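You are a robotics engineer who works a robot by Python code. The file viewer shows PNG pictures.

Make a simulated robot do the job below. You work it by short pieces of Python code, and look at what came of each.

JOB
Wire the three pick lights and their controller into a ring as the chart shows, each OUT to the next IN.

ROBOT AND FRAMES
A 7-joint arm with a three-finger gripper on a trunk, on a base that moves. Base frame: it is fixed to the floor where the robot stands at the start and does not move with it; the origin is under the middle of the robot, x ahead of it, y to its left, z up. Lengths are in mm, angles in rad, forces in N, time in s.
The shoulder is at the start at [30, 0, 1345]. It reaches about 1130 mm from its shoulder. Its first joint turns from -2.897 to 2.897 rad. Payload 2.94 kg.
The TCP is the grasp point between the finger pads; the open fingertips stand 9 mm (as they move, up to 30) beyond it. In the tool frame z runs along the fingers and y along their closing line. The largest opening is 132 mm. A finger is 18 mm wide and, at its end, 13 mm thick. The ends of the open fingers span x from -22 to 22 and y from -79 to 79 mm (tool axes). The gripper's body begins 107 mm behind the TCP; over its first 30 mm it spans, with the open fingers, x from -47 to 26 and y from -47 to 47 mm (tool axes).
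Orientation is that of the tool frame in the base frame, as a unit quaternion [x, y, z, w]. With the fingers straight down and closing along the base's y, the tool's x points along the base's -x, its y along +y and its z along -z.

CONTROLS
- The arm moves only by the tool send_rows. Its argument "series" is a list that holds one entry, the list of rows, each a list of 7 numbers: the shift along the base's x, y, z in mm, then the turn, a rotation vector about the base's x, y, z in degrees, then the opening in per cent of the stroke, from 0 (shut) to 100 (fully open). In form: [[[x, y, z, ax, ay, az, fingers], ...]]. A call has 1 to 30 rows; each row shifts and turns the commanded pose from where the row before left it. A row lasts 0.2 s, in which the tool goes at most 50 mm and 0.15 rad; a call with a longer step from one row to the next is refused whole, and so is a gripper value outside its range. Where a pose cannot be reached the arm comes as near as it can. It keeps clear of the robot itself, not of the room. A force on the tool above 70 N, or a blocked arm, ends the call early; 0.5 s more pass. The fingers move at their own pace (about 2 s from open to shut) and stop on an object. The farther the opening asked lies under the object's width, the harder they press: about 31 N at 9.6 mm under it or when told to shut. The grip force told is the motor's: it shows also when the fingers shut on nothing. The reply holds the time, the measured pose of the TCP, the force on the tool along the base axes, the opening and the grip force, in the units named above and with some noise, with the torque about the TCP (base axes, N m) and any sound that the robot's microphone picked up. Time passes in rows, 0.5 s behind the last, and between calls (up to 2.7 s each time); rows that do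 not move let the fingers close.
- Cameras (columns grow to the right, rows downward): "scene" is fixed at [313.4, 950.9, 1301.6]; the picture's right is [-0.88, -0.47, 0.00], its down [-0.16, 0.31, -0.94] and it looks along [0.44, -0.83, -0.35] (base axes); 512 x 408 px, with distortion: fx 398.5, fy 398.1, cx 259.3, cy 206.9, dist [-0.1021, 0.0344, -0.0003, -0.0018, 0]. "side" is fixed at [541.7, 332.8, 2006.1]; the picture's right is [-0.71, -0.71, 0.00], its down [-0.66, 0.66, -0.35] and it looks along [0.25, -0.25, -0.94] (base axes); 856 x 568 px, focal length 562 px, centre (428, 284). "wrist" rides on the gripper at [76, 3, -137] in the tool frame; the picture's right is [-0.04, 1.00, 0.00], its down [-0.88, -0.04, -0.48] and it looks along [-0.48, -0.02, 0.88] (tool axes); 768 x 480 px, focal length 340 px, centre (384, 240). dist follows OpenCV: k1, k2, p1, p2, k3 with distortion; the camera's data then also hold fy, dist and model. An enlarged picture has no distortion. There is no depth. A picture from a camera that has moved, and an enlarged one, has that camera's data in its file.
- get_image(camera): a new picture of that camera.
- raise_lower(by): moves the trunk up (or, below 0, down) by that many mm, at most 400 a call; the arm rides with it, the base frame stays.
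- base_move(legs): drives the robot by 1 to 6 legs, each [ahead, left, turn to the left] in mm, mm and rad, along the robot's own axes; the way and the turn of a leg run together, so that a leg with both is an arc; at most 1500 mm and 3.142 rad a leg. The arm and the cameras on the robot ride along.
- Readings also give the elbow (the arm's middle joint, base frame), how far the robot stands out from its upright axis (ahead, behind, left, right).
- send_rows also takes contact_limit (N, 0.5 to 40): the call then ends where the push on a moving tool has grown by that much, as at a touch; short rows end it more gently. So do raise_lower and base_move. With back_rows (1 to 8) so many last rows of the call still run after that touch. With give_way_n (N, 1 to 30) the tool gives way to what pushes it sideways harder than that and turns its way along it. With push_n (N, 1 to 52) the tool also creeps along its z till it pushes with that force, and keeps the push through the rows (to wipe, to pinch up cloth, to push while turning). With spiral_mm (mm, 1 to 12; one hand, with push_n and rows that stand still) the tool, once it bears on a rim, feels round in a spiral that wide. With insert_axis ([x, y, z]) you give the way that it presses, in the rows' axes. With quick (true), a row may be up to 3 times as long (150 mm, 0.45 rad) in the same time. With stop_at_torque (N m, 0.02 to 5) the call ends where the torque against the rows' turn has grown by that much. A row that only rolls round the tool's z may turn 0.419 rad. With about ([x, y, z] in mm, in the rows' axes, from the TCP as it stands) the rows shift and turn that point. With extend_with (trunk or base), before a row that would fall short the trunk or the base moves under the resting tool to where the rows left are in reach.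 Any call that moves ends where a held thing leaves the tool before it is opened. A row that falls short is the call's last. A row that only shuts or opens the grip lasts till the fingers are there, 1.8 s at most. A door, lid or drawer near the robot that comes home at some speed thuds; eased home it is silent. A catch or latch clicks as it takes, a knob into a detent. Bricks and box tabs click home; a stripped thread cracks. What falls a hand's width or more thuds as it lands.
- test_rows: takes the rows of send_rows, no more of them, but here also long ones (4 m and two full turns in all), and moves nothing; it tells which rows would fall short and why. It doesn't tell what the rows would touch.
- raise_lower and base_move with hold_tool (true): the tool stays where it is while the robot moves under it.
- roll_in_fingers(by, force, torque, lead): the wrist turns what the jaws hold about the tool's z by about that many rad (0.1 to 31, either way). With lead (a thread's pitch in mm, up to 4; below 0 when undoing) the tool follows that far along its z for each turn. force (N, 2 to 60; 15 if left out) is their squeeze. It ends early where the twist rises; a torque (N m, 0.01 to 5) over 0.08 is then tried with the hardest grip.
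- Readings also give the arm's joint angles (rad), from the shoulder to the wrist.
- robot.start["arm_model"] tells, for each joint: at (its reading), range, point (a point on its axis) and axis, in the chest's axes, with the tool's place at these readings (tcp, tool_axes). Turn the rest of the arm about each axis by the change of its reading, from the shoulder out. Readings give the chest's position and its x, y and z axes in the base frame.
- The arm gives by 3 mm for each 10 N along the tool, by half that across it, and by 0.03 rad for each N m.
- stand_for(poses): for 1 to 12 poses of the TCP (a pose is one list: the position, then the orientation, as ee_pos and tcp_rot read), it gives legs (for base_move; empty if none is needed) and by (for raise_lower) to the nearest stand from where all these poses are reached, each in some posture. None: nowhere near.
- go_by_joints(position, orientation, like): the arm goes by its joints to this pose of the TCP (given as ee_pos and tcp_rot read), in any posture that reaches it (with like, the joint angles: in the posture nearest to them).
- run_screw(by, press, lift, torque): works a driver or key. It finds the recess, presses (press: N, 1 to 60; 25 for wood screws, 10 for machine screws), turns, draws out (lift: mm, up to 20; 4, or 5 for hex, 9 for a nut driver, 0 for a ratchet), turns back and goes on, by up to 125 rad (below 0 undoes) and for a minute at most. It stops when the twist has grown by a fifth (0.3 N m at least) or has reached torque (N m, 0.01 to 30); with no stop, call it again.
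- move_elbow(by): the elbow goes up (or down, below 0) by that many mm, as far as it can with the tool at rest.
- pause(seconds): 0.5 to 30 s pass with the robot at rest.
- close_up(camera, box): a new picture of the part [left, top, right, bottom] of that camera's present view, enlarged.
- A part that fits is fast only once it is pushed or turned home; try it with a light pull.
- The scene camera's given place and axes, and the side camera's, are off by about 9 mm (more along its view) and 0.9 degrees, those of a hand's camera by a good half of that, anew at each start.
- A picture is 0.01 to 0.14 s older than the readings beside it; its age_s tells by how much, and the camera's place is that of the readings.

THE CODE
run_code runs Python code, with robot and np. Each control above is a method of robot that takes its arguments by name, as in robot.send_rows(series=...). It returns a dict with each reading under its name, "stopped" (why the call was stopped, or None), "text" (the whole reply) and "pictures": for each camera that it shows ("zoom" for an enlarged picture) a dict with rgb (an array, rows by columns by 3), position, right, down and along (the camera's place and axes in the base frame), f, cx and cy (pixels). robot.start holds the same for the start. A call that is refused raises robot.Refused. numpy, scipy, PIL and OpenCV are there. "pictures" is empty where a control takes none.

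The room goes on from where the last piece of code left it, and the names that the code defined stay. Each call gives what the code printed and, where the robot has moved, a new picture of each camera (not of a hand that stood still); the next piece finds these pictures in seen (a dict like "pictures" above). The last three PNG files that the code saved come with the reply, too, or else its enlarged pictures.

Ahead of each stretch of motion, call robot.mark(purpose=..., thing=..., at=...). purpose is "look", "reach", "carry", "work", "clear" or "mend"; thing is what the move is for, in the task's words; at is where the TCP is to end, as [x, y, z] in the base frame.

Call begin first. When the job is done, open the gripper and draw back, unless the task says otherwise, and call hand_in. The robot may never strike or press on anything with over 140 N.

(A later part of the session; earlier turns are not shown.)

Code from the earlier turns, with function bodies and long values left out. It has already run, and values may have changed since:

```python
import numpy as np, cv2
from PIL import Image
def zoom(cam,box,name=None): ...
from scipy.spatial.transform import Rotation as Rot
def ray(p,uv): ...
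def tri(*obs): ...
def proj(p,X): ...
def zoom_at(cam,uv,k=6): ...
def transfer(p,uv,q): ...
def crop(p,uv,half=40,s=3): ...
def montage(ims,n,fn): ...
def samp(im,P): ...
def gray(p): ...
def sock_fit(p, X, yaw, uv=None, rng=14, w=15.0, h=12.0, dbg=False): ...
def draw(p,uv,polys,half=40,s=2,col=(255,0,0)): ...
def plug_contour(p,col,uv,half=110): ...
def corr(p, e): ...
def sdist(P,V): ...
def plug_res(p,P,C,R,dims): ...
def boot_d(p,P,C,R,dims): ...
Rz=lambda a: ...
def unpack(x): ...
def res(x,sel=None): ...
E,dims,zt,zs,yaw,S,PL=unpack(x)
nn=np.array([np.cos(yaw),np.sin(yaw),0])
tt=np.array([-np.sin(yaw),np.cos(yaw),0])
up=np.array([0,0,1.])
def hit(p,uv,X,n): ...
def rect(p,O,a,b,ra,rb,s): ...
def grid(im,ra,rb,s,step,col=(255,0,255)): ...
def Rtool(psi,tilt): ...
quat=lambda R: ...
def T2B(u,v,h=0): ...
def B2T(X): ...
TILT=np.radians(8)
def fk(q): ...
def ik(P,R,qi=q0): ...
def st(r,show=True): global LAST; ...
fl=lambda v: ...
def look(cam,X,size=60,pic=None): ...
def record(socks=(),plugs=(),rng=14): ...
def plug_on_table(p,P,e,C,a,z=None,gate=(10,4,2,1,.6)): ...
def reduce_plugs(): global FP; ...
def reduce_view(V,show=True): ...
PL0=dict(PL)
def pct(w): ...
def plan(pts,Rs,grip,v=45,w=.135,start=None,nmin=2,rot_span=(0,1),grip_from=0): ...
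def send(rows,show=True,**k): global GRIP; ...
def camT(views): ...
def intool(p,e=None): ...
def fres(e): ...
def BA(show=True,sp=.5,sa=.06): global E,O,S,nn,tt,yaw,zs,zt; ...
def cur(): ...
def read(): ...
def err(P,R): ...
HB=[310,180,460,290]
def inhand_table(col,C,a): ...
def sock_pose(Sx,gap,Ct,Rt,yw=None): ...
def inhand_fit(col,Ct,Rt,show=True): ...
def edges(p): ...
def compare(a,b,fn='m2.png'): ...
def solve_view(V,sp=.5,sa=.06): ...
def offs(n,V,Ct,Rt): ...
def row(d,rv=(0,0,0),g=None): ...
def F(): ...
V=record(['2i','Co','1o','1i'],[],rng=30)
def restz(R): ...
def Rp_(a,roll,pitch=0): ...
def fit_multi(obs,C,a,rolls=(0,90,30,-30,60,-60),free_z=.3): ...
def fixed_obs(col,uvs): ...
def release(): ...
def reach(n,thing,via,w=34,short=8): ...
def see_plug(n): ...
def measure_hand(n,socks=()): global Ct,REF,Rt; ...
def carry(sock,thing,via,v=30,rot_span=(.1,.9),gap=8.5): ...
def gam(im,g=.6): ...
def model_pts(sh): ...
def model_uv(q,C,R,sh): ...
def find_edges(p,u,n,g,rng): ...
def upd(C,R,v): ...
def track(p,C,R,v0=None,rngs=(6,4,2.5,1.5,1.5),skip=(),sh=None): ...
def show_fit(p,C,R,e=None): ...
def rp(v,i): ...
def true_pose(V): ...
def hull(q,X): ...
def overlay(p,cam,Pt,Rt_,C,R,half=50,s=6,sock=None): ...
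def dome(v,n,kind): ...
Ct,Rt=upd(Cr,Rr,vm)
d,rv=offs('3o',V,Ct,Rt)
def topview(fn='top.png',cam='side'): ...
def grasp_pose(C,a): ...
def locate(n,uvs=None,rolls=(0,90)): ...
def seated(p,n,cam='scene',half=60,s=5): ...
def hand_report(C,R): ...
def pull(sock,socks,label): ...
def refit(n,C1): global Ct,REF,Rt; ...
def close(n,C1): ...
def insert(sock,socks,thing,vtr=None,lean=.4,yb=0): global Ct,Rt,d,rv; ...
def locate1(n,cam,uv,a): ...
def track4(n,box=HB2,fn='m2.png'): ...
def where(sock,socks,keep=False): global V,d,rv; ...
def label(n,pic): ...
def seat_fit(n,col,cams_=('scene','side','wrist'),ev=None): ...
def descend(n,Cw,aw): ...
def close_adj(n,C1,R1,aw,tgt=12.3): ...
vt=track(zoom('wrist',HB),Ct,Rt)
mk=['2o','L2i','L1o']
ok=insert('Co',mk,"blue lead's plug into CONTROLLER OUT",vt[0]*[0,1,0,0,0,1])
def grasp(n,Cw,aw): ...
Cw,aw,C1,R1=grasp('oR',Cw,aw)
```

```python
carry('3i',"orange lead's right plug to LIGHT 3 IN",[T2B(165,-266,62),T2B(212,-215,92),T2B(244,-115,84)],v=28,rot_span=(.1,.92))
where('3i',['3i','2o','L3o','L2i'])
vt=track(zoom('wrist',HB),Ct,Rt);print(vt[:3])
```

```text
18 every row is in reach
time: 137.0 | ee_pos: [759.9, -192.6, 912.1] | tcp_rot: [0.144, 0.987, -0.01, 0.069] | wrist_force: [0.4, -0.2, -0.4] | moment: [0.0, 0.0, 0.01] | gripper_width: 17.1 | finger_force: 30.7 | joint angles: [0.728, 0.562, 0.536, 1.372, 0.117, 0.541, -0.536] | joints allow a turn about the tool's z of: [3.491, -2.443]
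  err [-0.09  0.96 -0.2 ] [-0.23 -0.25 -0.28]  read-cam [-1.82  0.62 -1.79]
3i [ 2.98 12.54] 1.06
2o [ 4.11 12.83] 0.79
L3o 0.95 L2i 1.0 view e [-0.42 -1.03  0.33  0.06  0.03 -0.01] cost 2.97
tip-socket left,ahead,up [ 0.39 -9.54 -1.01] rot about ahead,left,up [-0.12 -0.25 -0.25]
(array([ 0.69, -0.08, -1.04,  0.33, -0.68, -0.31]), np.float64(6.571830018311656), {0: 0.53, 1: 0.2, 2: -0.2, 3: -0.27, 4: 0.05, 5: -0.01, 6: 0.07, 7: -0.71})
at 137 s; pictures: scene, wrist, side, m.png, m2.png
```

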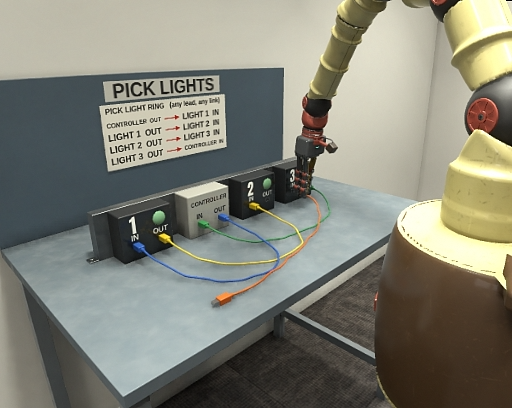

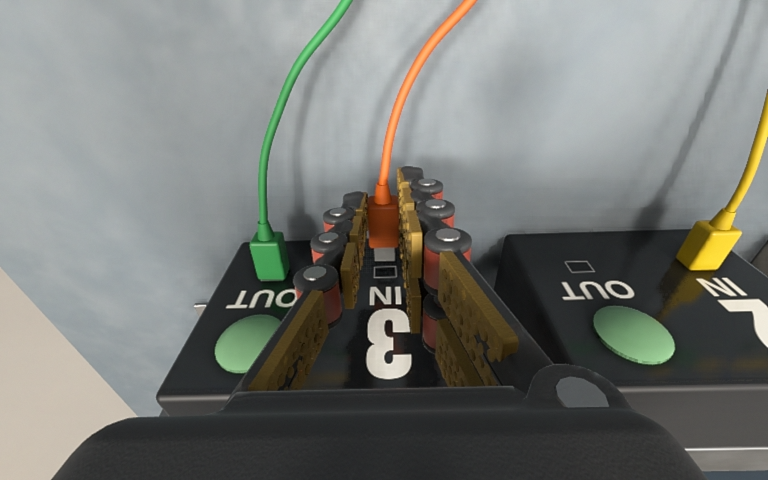

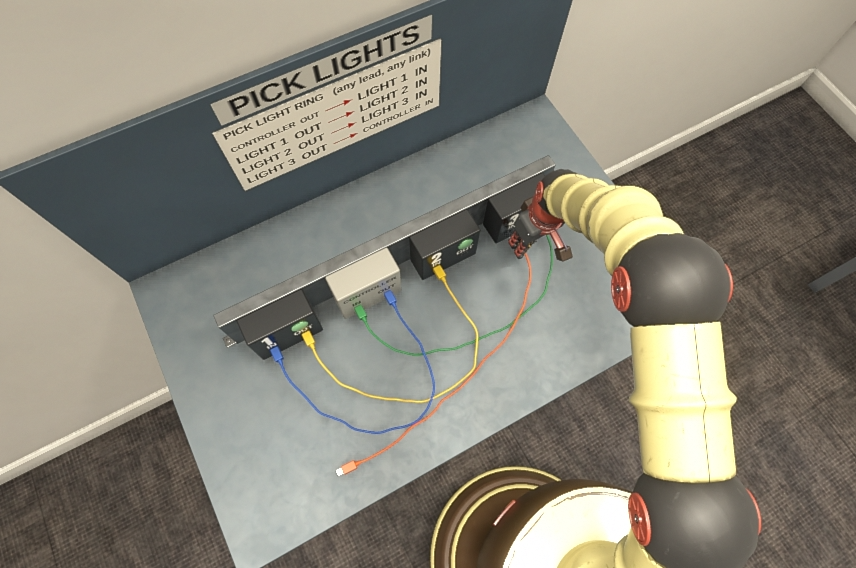

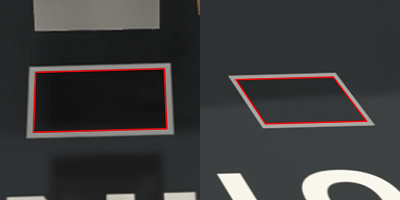

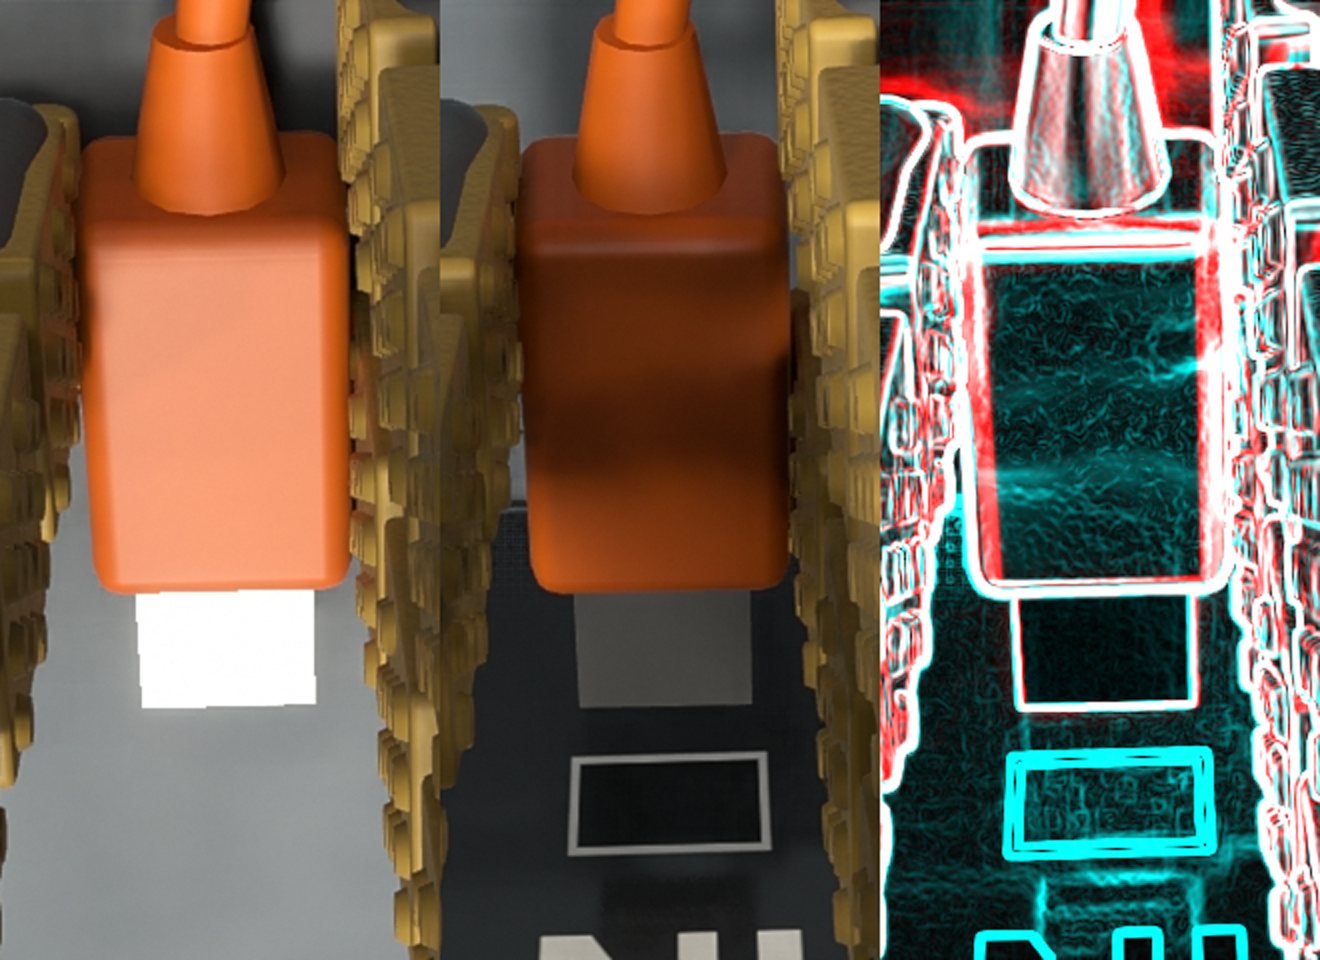

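```python
ims=seat_fit('3o','g',('wrist',),V['e'])
mk=['2o','L3o','L3i']
ok=insert('3i',mk,"orange lead's plug into LIGHT 3 IN",vt[0]*[.4,1,.4,0,.4,1]);print(ok)
if ok and d@nn>12.5: pull('3i',mk,'LIGHT 3 IN')
p=zoom('scene',[195,235,315,315]);p2=zoom('side',[320,360,490,490])
Image.fromarray(np.hstack([ims[0],p['rgb'][:400],cv2.resize(p2['rgb'],(603,400))])).save('m3.png')
```

```text
3o g depth 11.99 shift/turn [-1.47  1.15 -0.3  -0.67  0.21 -2.93]
tip-socket left,ahead,up [ 0.16 -9.26 -1.3 ] rot about ahead,left,up [-0.12 -0.52 -0.56]
time: 139.1 | ee_pos: [775.6, -198.5, 915.1] | tcp_rot: [0.14, 0.988, -0.01, 0.067] | wrist_force: [-5.0, -1.6, 1.8] | moment: [-0.07, 0.08, -0.11] | gripper_width: 17.1 | finger_force: 30.8 | joint angles: [0.716, 0.597, 0.515, 1.33, 0.103, 0.572, -0.517] | joints allow a turn about the tool's z of: [3.491, -2.443]
F left,ahead,up [-2.97 -4.33  1.8 ]
2o [-2.54  1.88] 0.75
L3o 0.97 L3i 0.92 view e [ 0.7  -0.    0.65  0.01 -0.01 -0.07] cost 1.46
tip-socket left,ahead,up [ 0.36  6.4  -0.29] rot about ahead,left,up [-0.19 -0.28 -0.17]
time: 142.6 | ee_pos: [783.9, -199.4, 914.4] | tcp_rot: [0.142, 0.988, -0.01, 0.062] | wrist_force: [-5.1, -0.6, 0.7] | moment: [-0.01, 0.13, -0.06] | gripper_width: 17.1 | finger_force: 30.6 | joint angles: [0.709, 0.62, 0.501, 1.304, 0.089, 0.599, -0.494] | joints allow a turn about the tool's z of: [3.491, -2.443] | heard: snap | stopped in row 14: the force on the tool changed by as much as was asked; the commanded pose now lies on the row's line, as far along as the tool got
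F left,ahead,up [-2.04 -4.71  0.7 ]
2o [-4.4  11.21] 0.72
L3o 0.98 L3i 0.85 view e [ 0.51 -0.74  0.12  0.03 -0.   -0.11] cost 2.01
tip-socket left,ahead,up [ 0.29 13.8  -0.76] rot about ahead,left,up [-0.21  0.4  -0.24]
True
time: 143.5 | ee_pos: [782.5, -200.1, 913.8] | tcp_rot: [0.14, 0.987, -0.01, 0.072] | wrist_force: [2.4, -4.6, -2.2] | mean force: [1.46, -4.64, -2.2] | moment: [-0.1, 0.04, -0.17] | gripper_width: 17.1 | finger_force: 31.0 | joint angles: [0.714, 0.602, 0.513, 1.321, 0.113, 0.571, -0.525] | joints allow a turn about the tool's z of: [3.491, -2.443]
F left,ahead,up [-3.72  3.62 -2.2 ]
2o [-6.29 21.46] 0.68
L3o 0.97 L3i 0.85 view e [ 0.18 -1.74 -0.53  0.05  0.02 -0.06] cost 2.86
tip-socket left,ahead,up [ 0.34 13.65 -0.54] rot about ahead,left,up [-0.11 -0.69 -0.01]
at 144 s; pictures: scene, wrist, side, m.png, m2.png, m3.png
```

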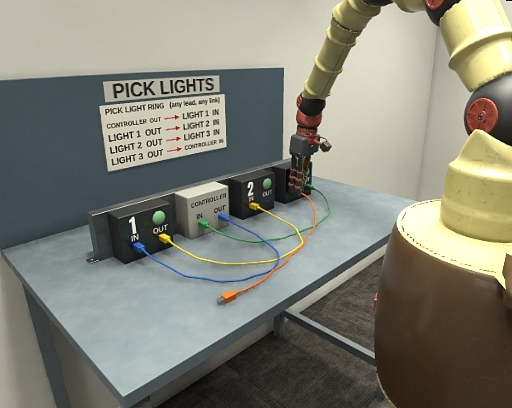

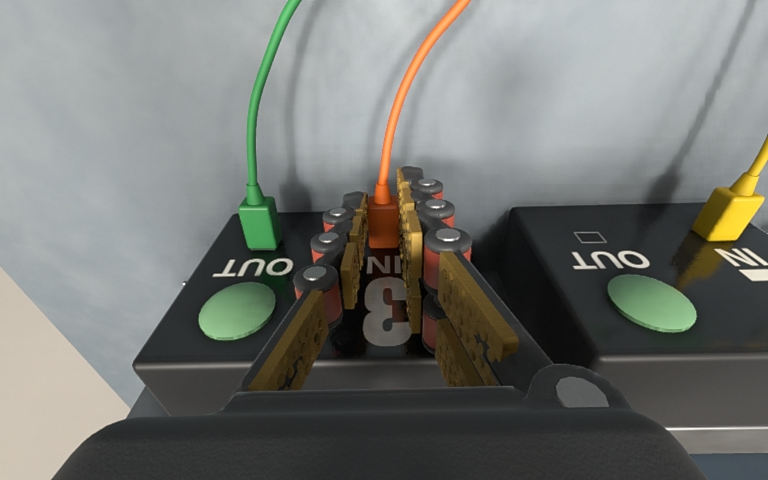

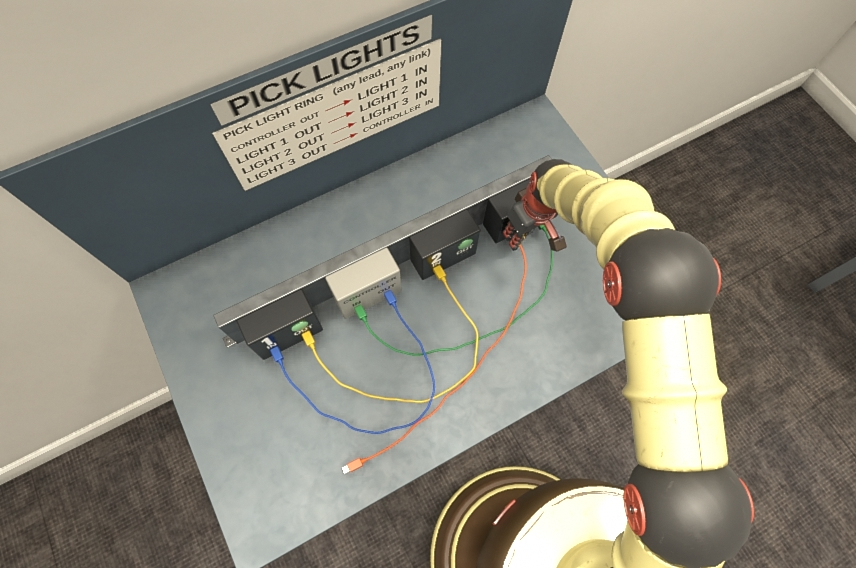

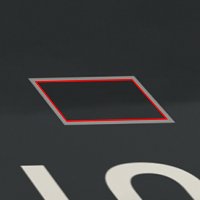

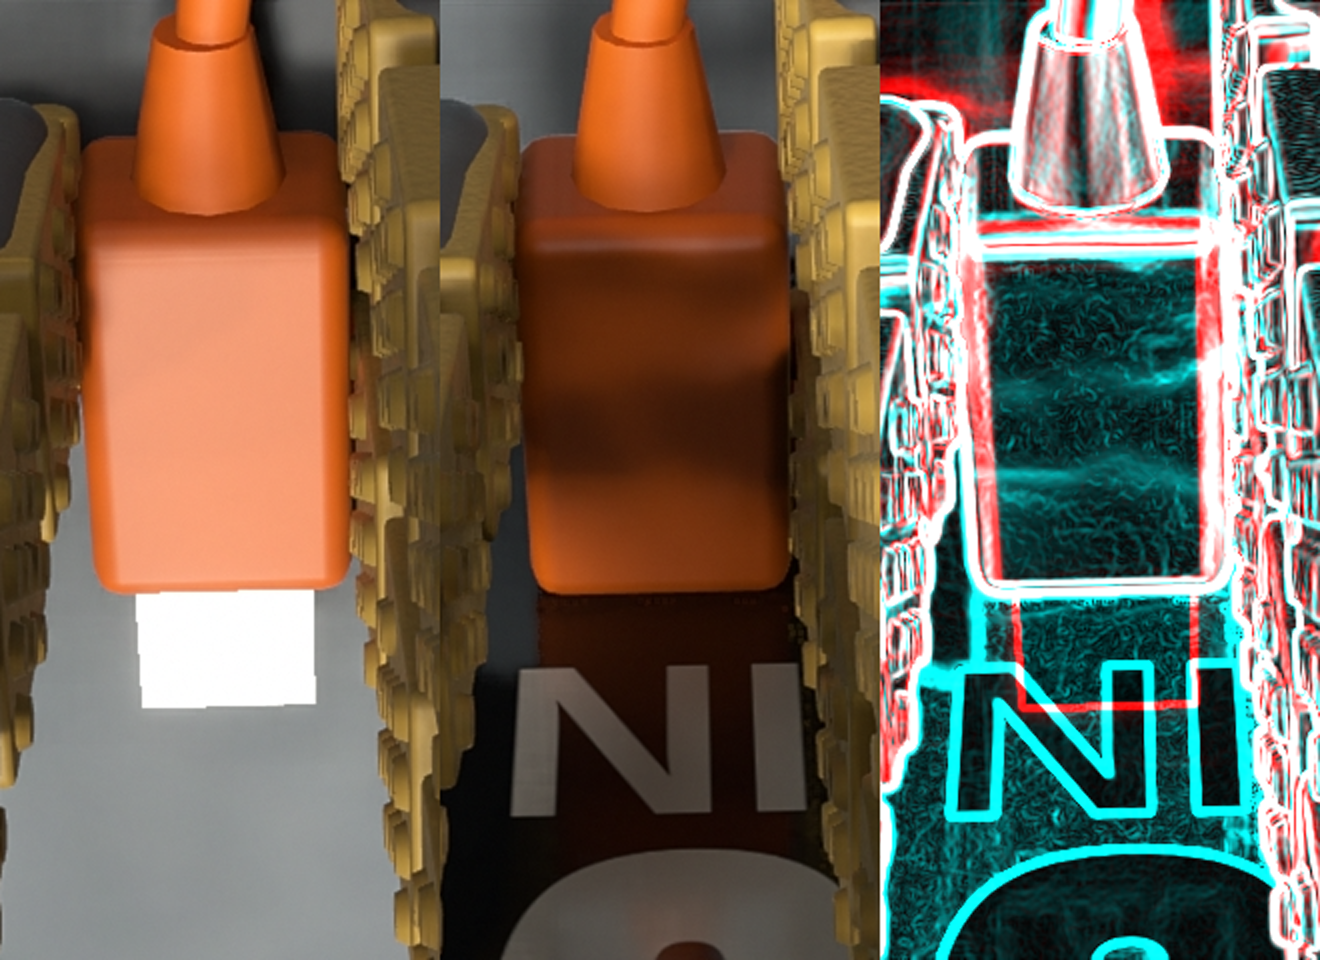

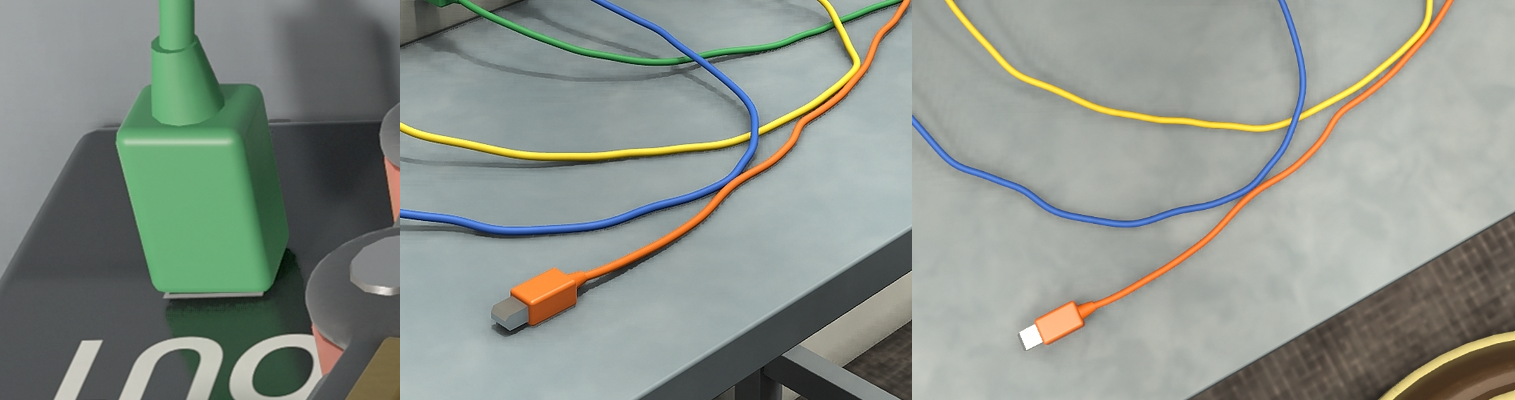

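```python
COL={'1i':'b','1o':'y','Ci':'g','Co':'b','2i':'y','2o':'o','3i':'o','3o':'g'}
def seats(ns,fn='m.png'):
    ims=[]
    for n in ns:
        p=look('side',S[n]-nn*13,50);q=corr(p,E['side']);q['rgb']=gam(q['rgb'])
        ims.append(grid(rect(q,S[n]+up*6,-tt,nn,(-14,14),(-36,8),9),(-14,14),(-36,8),9,10))
        seat_fit(n,COL[n],('scene','side'))
    montage(ims,min(len(ims),6) if len(ims)<8 else 4,fn)
seats(['1i','1o','Ci','Co','2i','3o'])
ims=seat_fit('3o','g',('wrist',),V['e'])+seat_fit('2i','y',('wrist',),V['e']);montage(ims,2,'m2.png')
```

```text
1i b depth 14.82 shift/turn [ 1.35  0.02 -0.26 -0.94 -2.76 -0.24]
1o y depth 12.93 shift/turn [-0.56 -0.22 -0.19 -3.07 -1.26  0.23]
Ci g depth 13.28 shift/turn [-0.22 -0.07  0.04  0.34 -0.65  0.38]
Co b depth 13.19 shift/turn [-0.3  -0.01 -0.64 -0.79 -1.61 -0.56]
2i y depth 13.54 shift/turn [ 0.05  0.09 -0.1   0.32 -1.19  1.1 ]
3o g depth 12.53 shift/turn [-0.93  0.52 -0.3  -1.62 -2.01 -2.58]
3o g depth 12.5 shift/turn [-0.97  0.8  -0.72 -0.65 -0.28 -2.52]
2i y depth 10.57 shift/turn [-2.88 -5.64  4.93 -4.01 -2.75 -2.31]
at 144 s; pictures: m.png, m2.png
```

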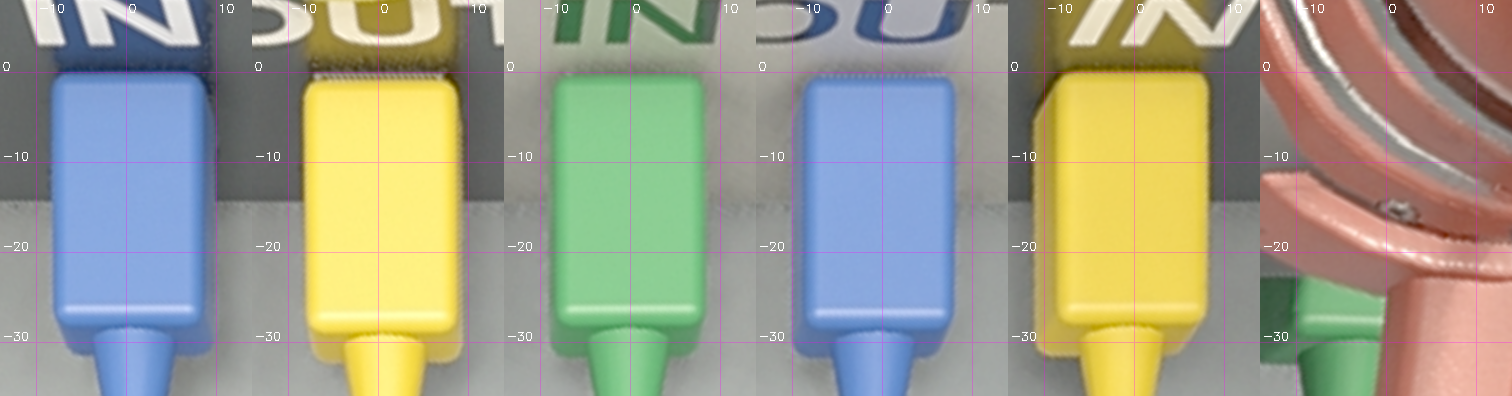

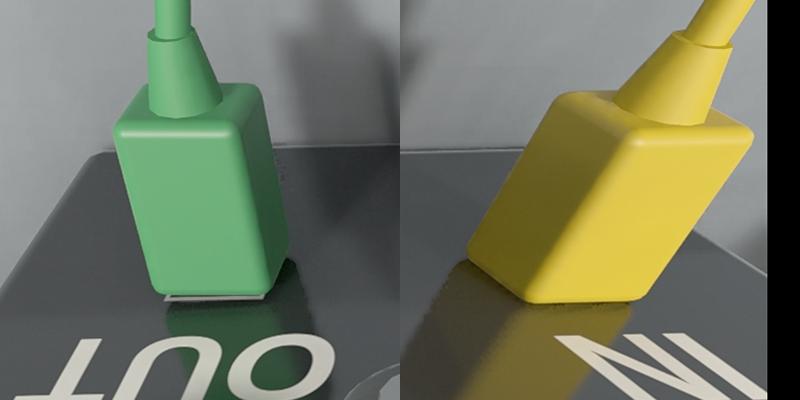

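```python
release()
CtN=Rtool(0,TILT).T@np.array([12.4,-.2,-26.6]);RtN=Rtool(0,TILT).T@Rz(np.radians(-.35))
Pm,Rm=sock_pose(S['3o']+tt*.2,-12.4,CtN,RtN)
robot.mark(purpose='mend',thing="cocked green plug in LIGHT 3 OUT",at=fl(Pm))
T=Pm-nn*7+up*4;print(B2T(cur()[0]),B2T(T))
rows=plan([T2B(280,-48,108),T2B(315,-44,100),T],Rm,pct(34),v=22)
send(rows);err(T,Rm)
Ct,Rt=CtN,RtN
where('3o',['2o','L3i','L3o'])
```

```text
time: 146.6 | ee_pos: [763.2, -193.7, 947.1] | tcp_rot: [0.14, 0.988, -0.009, 0.071] | wrist_force: [0.0, 0.4, 0.3] | moment: [0.01, 0.03, 0.01] | gripper_width: 34.2 | finger_force: 0.1 | joint angles: [0.726, 0.518, 0.517, 1.384, 0.113, 0.592, -0.536] | joints allow a turn about the tool's z of: [3.491, -2.443]
[249.01 -45.51 100.19] [319.49 -34.    70.28]
time: 148.6 | ee_pos: [753.9, -264.2, 915.6] | tcp_rot: [0.14, 0.988, -0.007, 0.067] | wrist_force: [0.3, -0.1, -0.3] | moment: [0.01, -0.01, -0.04] | gripper_width: 34.2 | finger_force: 0.1 | joint angles: [0.815, 0.661, 0.482, 1.244, 0.127, 0.639, -0.634] | joints allow a turn about the tool's z of: [3.491, -2.269]
  err [-2.35  0.09 -2.95] [0.25 0.01 0.4 ]  read-cam [1.4  0.6  0.16]
2o [-6.52 -2.16] 0.73
L3i 0.71 L3o 0.94 view e [ 0.84  0.12  0.44 -0.    0.03  0.03] cost 0.88
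tip-socket left,ahead,up [0.94 3.48 0.72] rot about ahead,left,up [0.28 0.08 0.4 ]
at 149 s; pictures: scene, wrist, side, m.png, m2.png
```

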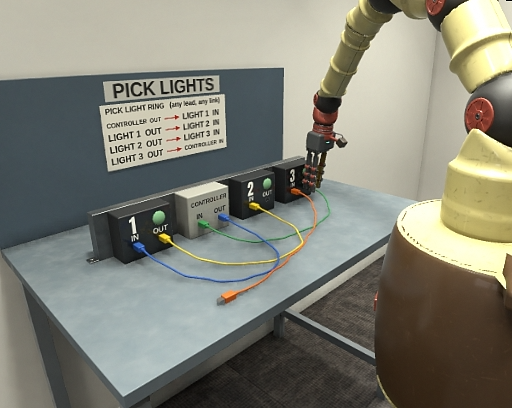

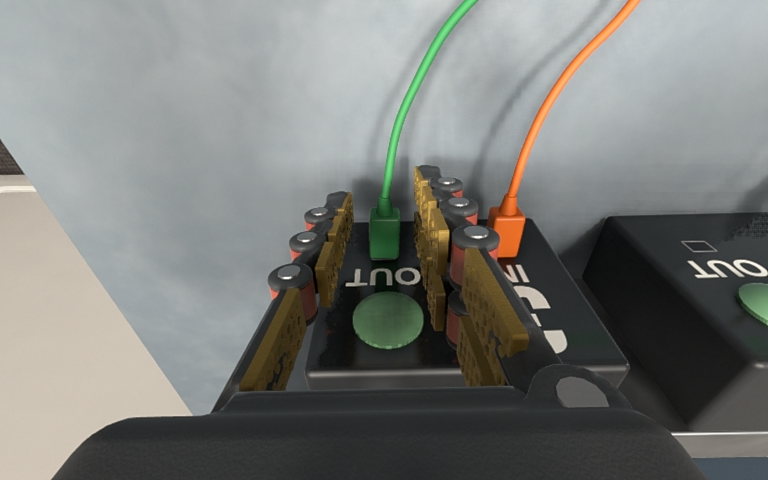

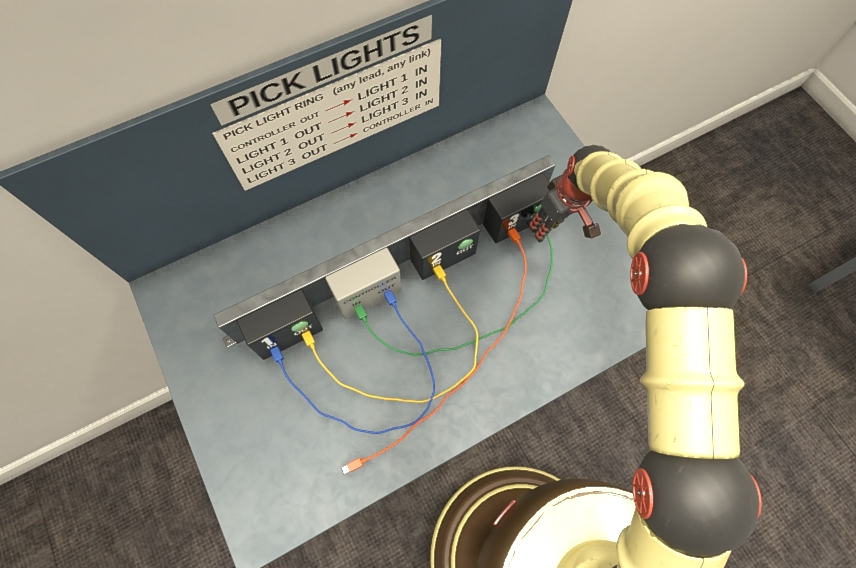

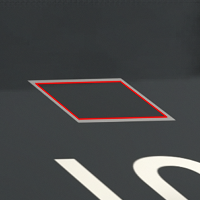

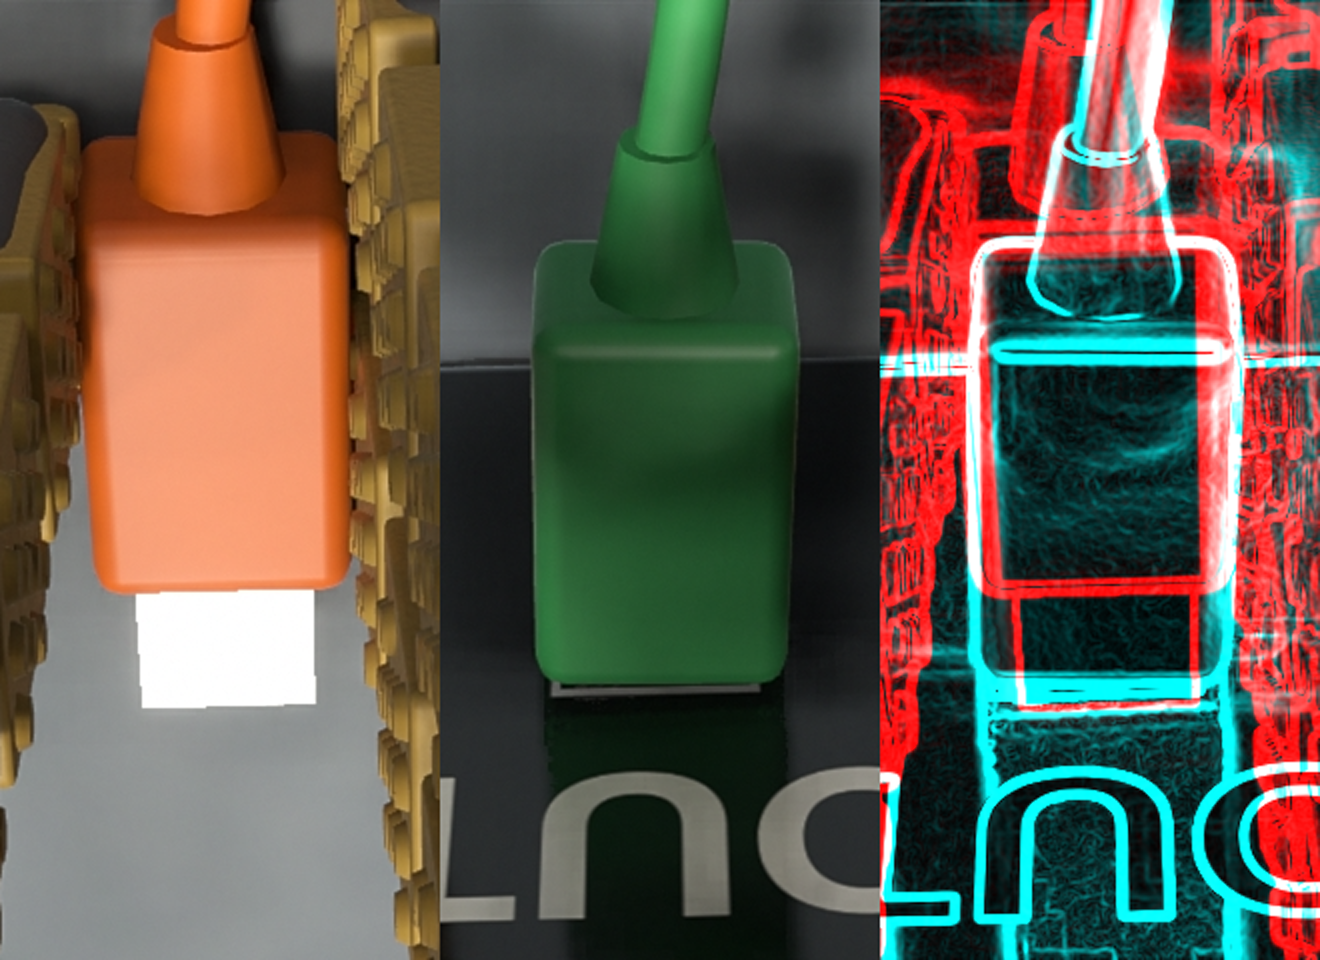

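```python
Pt,Rt_=true_pose(V)
Cw0=S['3o']-nn*14.6+tt*.7-up*.6;Rw0=Rz(yaw)@Rot.from_rotvec(np.radians([0,-2.5,-2.3])).as_matrix()
C0,R0=Rt_.T@(Cw0-Pt),Rt_.T@Rw0
p=zoom('wrist',HB);vv,c,rs,e=track(p,C0,R0,skip=(3,4));print(vv,c,rs)
C1,R1=upd(C0,R0,vv);Cw1,Rw1=Pt+Rt_@C1,Rt_@R1
print('plug centre',Rz(yaw).T@(Cw1-S['3o']),np.degrees(Rot.from_matrix(Rz(yaw).T@Rw1).as_rotvec()))
Image.fromarray(show_fit(p,C1,R1,e)).save('m.png')
```

```text
[-1.31  0.31  2.19  1.47  0.52  0.53] 10.129836100775593 {0: -0.01, 1: -0.49, 2: 0.05, 3: 0.09, 4: 1.33, 5: 0.71, 6: -0.3, 7: 0.13}
plug centre [-15.99   1.06   1.53] [ 1.47 -2.01 -1.73]
at 149 s; pictures: m.png
```

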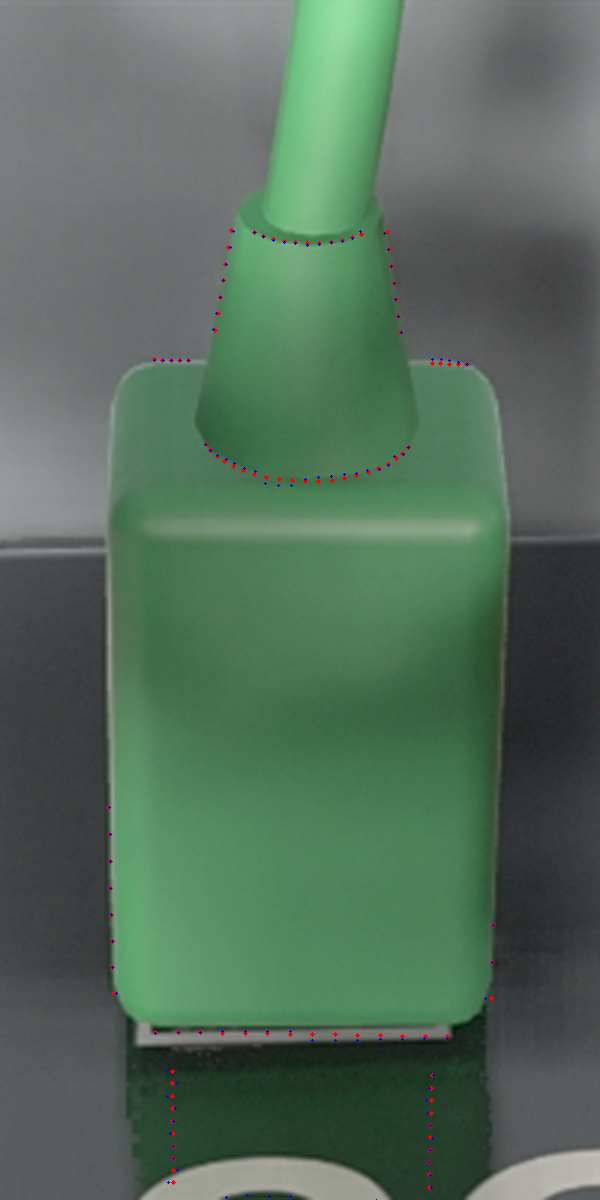

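```python
Ct=Rtool(0,TILT).T@np.array([12.3,-.2,-25.8]);Rt=RtN
Rw0=Rz(yaw)@Rot.from_rotvec(np.radians([0,-2.3,0])).as_matrix();Cw0=S['3o']-nn*14.6+tt*.2-up*.6
Rg=Rw0@Rt.T;G=Cw0-Rg@Ct
rows=plan([G],Rg,pct(26),v=4,start=(Pt,Rt_))
send(rows);where('3o',['2o','L3i','L3o'])
if abs(d@nn-12.4)<.8: 
    send([[0,0,0,0,0,0,0]]);print(F());where('3o',['2o','L3i'])
```

```text
time: 149.8 | ee_pos: [760.8, -267.3, 915.0] | tcp_rot: [0.143, 0.986, -0.012, 0.089] | wrist_force: [0.5, 0.9, 0.2] | moment: [-0.04, -0.03, -0.02] | gripper_width: 25.9 | finger_force: 0.0 | joint angles: [0.817, 0.658, 0.49, 1.244, 0.166, 0.597, -0.661] | joints allow a turn about the tool's z of: [3.665, -2.269]
2o [-15.92  12.72] 0.68
L3i 0.99 L3o 0.76 view e [ 0.75 -0.95 -0.7   0.03  0.02 -0.05] cost 1.67
tip-socket left,ahead,up [-0.32 12.12  2.38] rot about ahead,left,up [ 0.1  -2.2  -0.03]
time: 150.7 | ee_pos: [761.7, -265.8, 914.2] | tcp_rot: [0.146, 0.985, -0.011, 0.088] | wrist_force: [1.9, -0.1, -0.3] | mean force: [0.39, 0.59, 0.24] | moment: [0.03, 0.02, 0.05] | gripper_width: 17.0 | finger_force: 30.8 | joint angles: [0.817, 0.658, 0.49, 1.244, 0.164, 0.599, -0.651] | joints allow a turn about the tool's z of: [3.665, -2.269]
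[ 0.45  1.85 -0.3 ]
2o [-11.44  20.26] 0.61
L3i 0.99 view e [ 1.12 -1.56  0.07  0.04  0.01 -0.08] cost 2.98
tip-socket left,ahead,up [ 0.28 12.25  2.13] rot about ahead,left,up [ 0.15 -2.21 -0.46]
at 151 s; pictures: scene, wrist, side, m.png, m2.png
```

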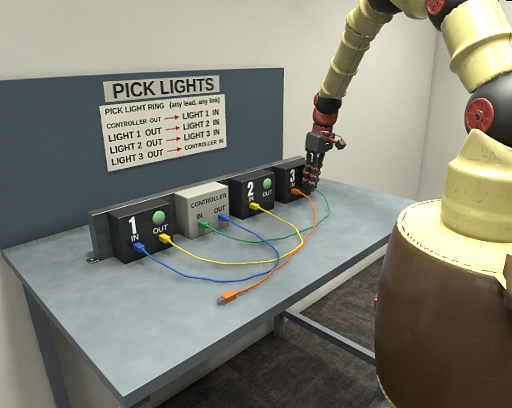

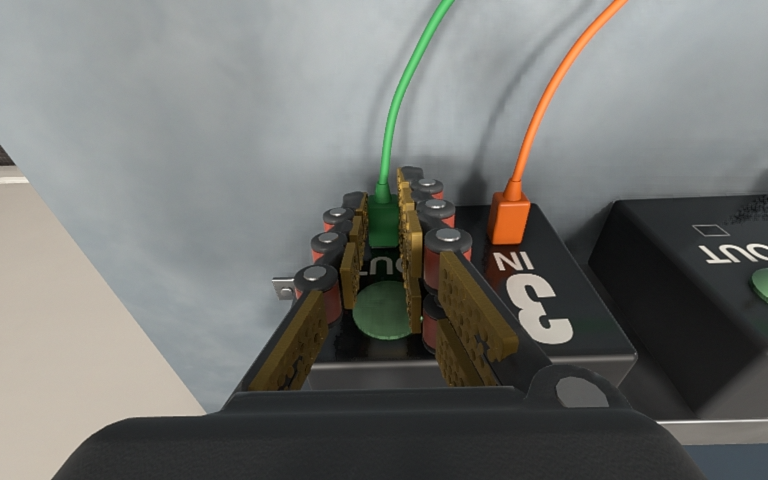

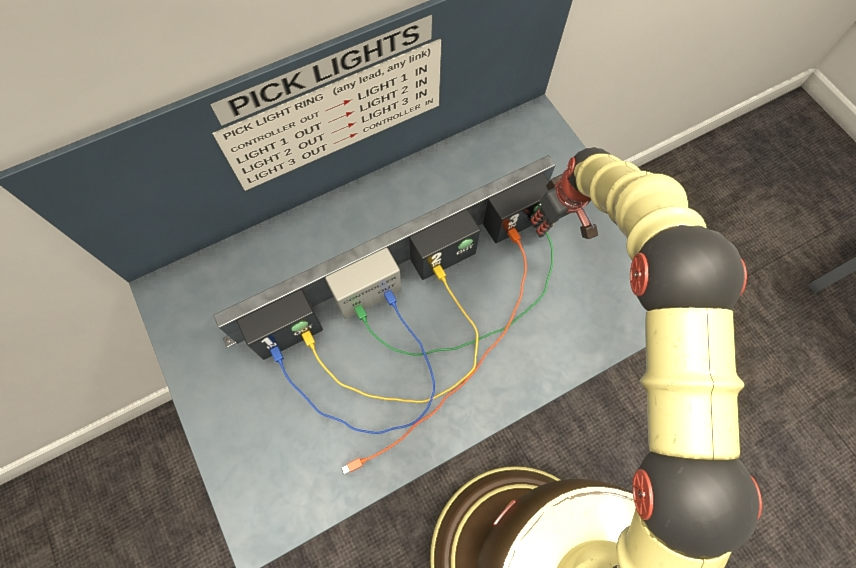

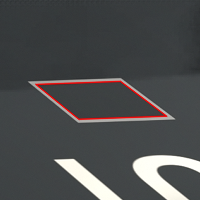

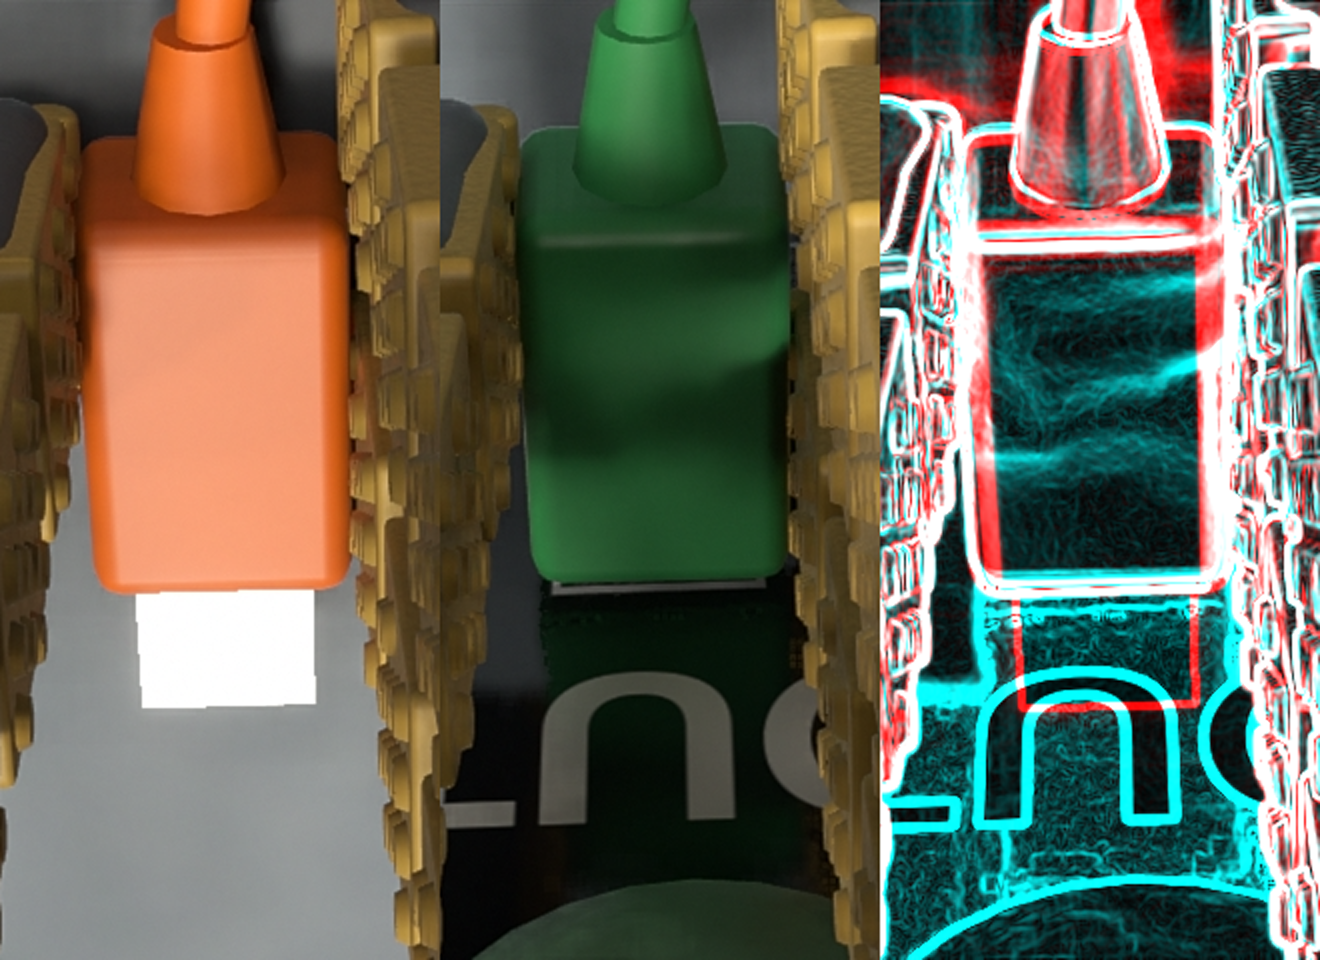

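```python
REF=zoom('wrist',HB);P,R=V['pose']
Ct=Ct+Rt@np.array([0,0,-1.6])
robot.mark(purpose='mend',thing="press the green plug square in LIGHT 3 OUT",at=fl(P+nn*1.2))
r=send([row(nn*1.1,tt*np.radians(.26))]*5+[row(nn*1.1)]*7,contact_limit=22,about=fl(R@(Ct+Rt[:,0]*20)));print(F())
where('3o',['2o','L3i']);A_=zoom('wrist',HB)
pull('3o',['2o','L3i'],'LIGHT 3 OUT');compare(REF,A_,'m3.png')
```

```text
time: 153.2 | ee_pos: [763.0, -266.7, 915.6] | tcp_rot: [0.145, 0.987, -0.01, 0.073] | wrist_force: [-5.5, 0.8, 2.6] | moment: [0.01, 0.13, 0.01] | gripper_width: 17.0 | finger_force: 31.0 | joint angles: [0.806, 0.681, 0.473, 1.222, 0.12, 0.639, -0.609] | joints allow a turn about the tool's z of: [3.491, -2.269] | stopped in row 10: the force on the tool changed by as much as was asked; the commanded pose now lies on the row's line, as far along as the tool got
[-0.81 -5.5   2.6 ]
2o [15.28 13.37] 0.67
L3i 1.0 view e [-0.42 -1.12  0.82  0.03 -0.04 -0.03] cost 1.57
tip-socket left,ahead,up [ 0.38 13.78  0.  ] rot about ahead,left,up [-0.04 -0.4  -0.23]
time: 154.1 | ee_pos: [762.5, -266.4, 915.1] | tcp_rot: [0.146, 0.986, -0.012, 0.08] | wrist_force: [3.9, -2.6, -0.2] | mean force: [3.23, -3.17, 0.14] | moment: [-0.07, -0.09, -0.05] | gripper_width: 17.0 | finger_force: 31.0 | joint angles: [0.812, 0.661, 0.485, 1.239, 0.14, 0.611, -0.627] | joints allow a turn about the tool's z of: [3.491, -2.269]
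F left,ahead,up [-1.37  4.48 -0.2 ]
2o [5.85 7.9 ] 0.74
L3i 0.99 view e [-0.56 -0.55 -0.06  0.02 -0.01 -0.04] cost 0.58
tip-socket left,ahead,up [ 0.35 13.49  0.22] rot about ahead,left,up [-0.18 -1.36 -0.35]
at 154 s; pictures: scene, wrist, side, m.png, m2.png, m3.png
```

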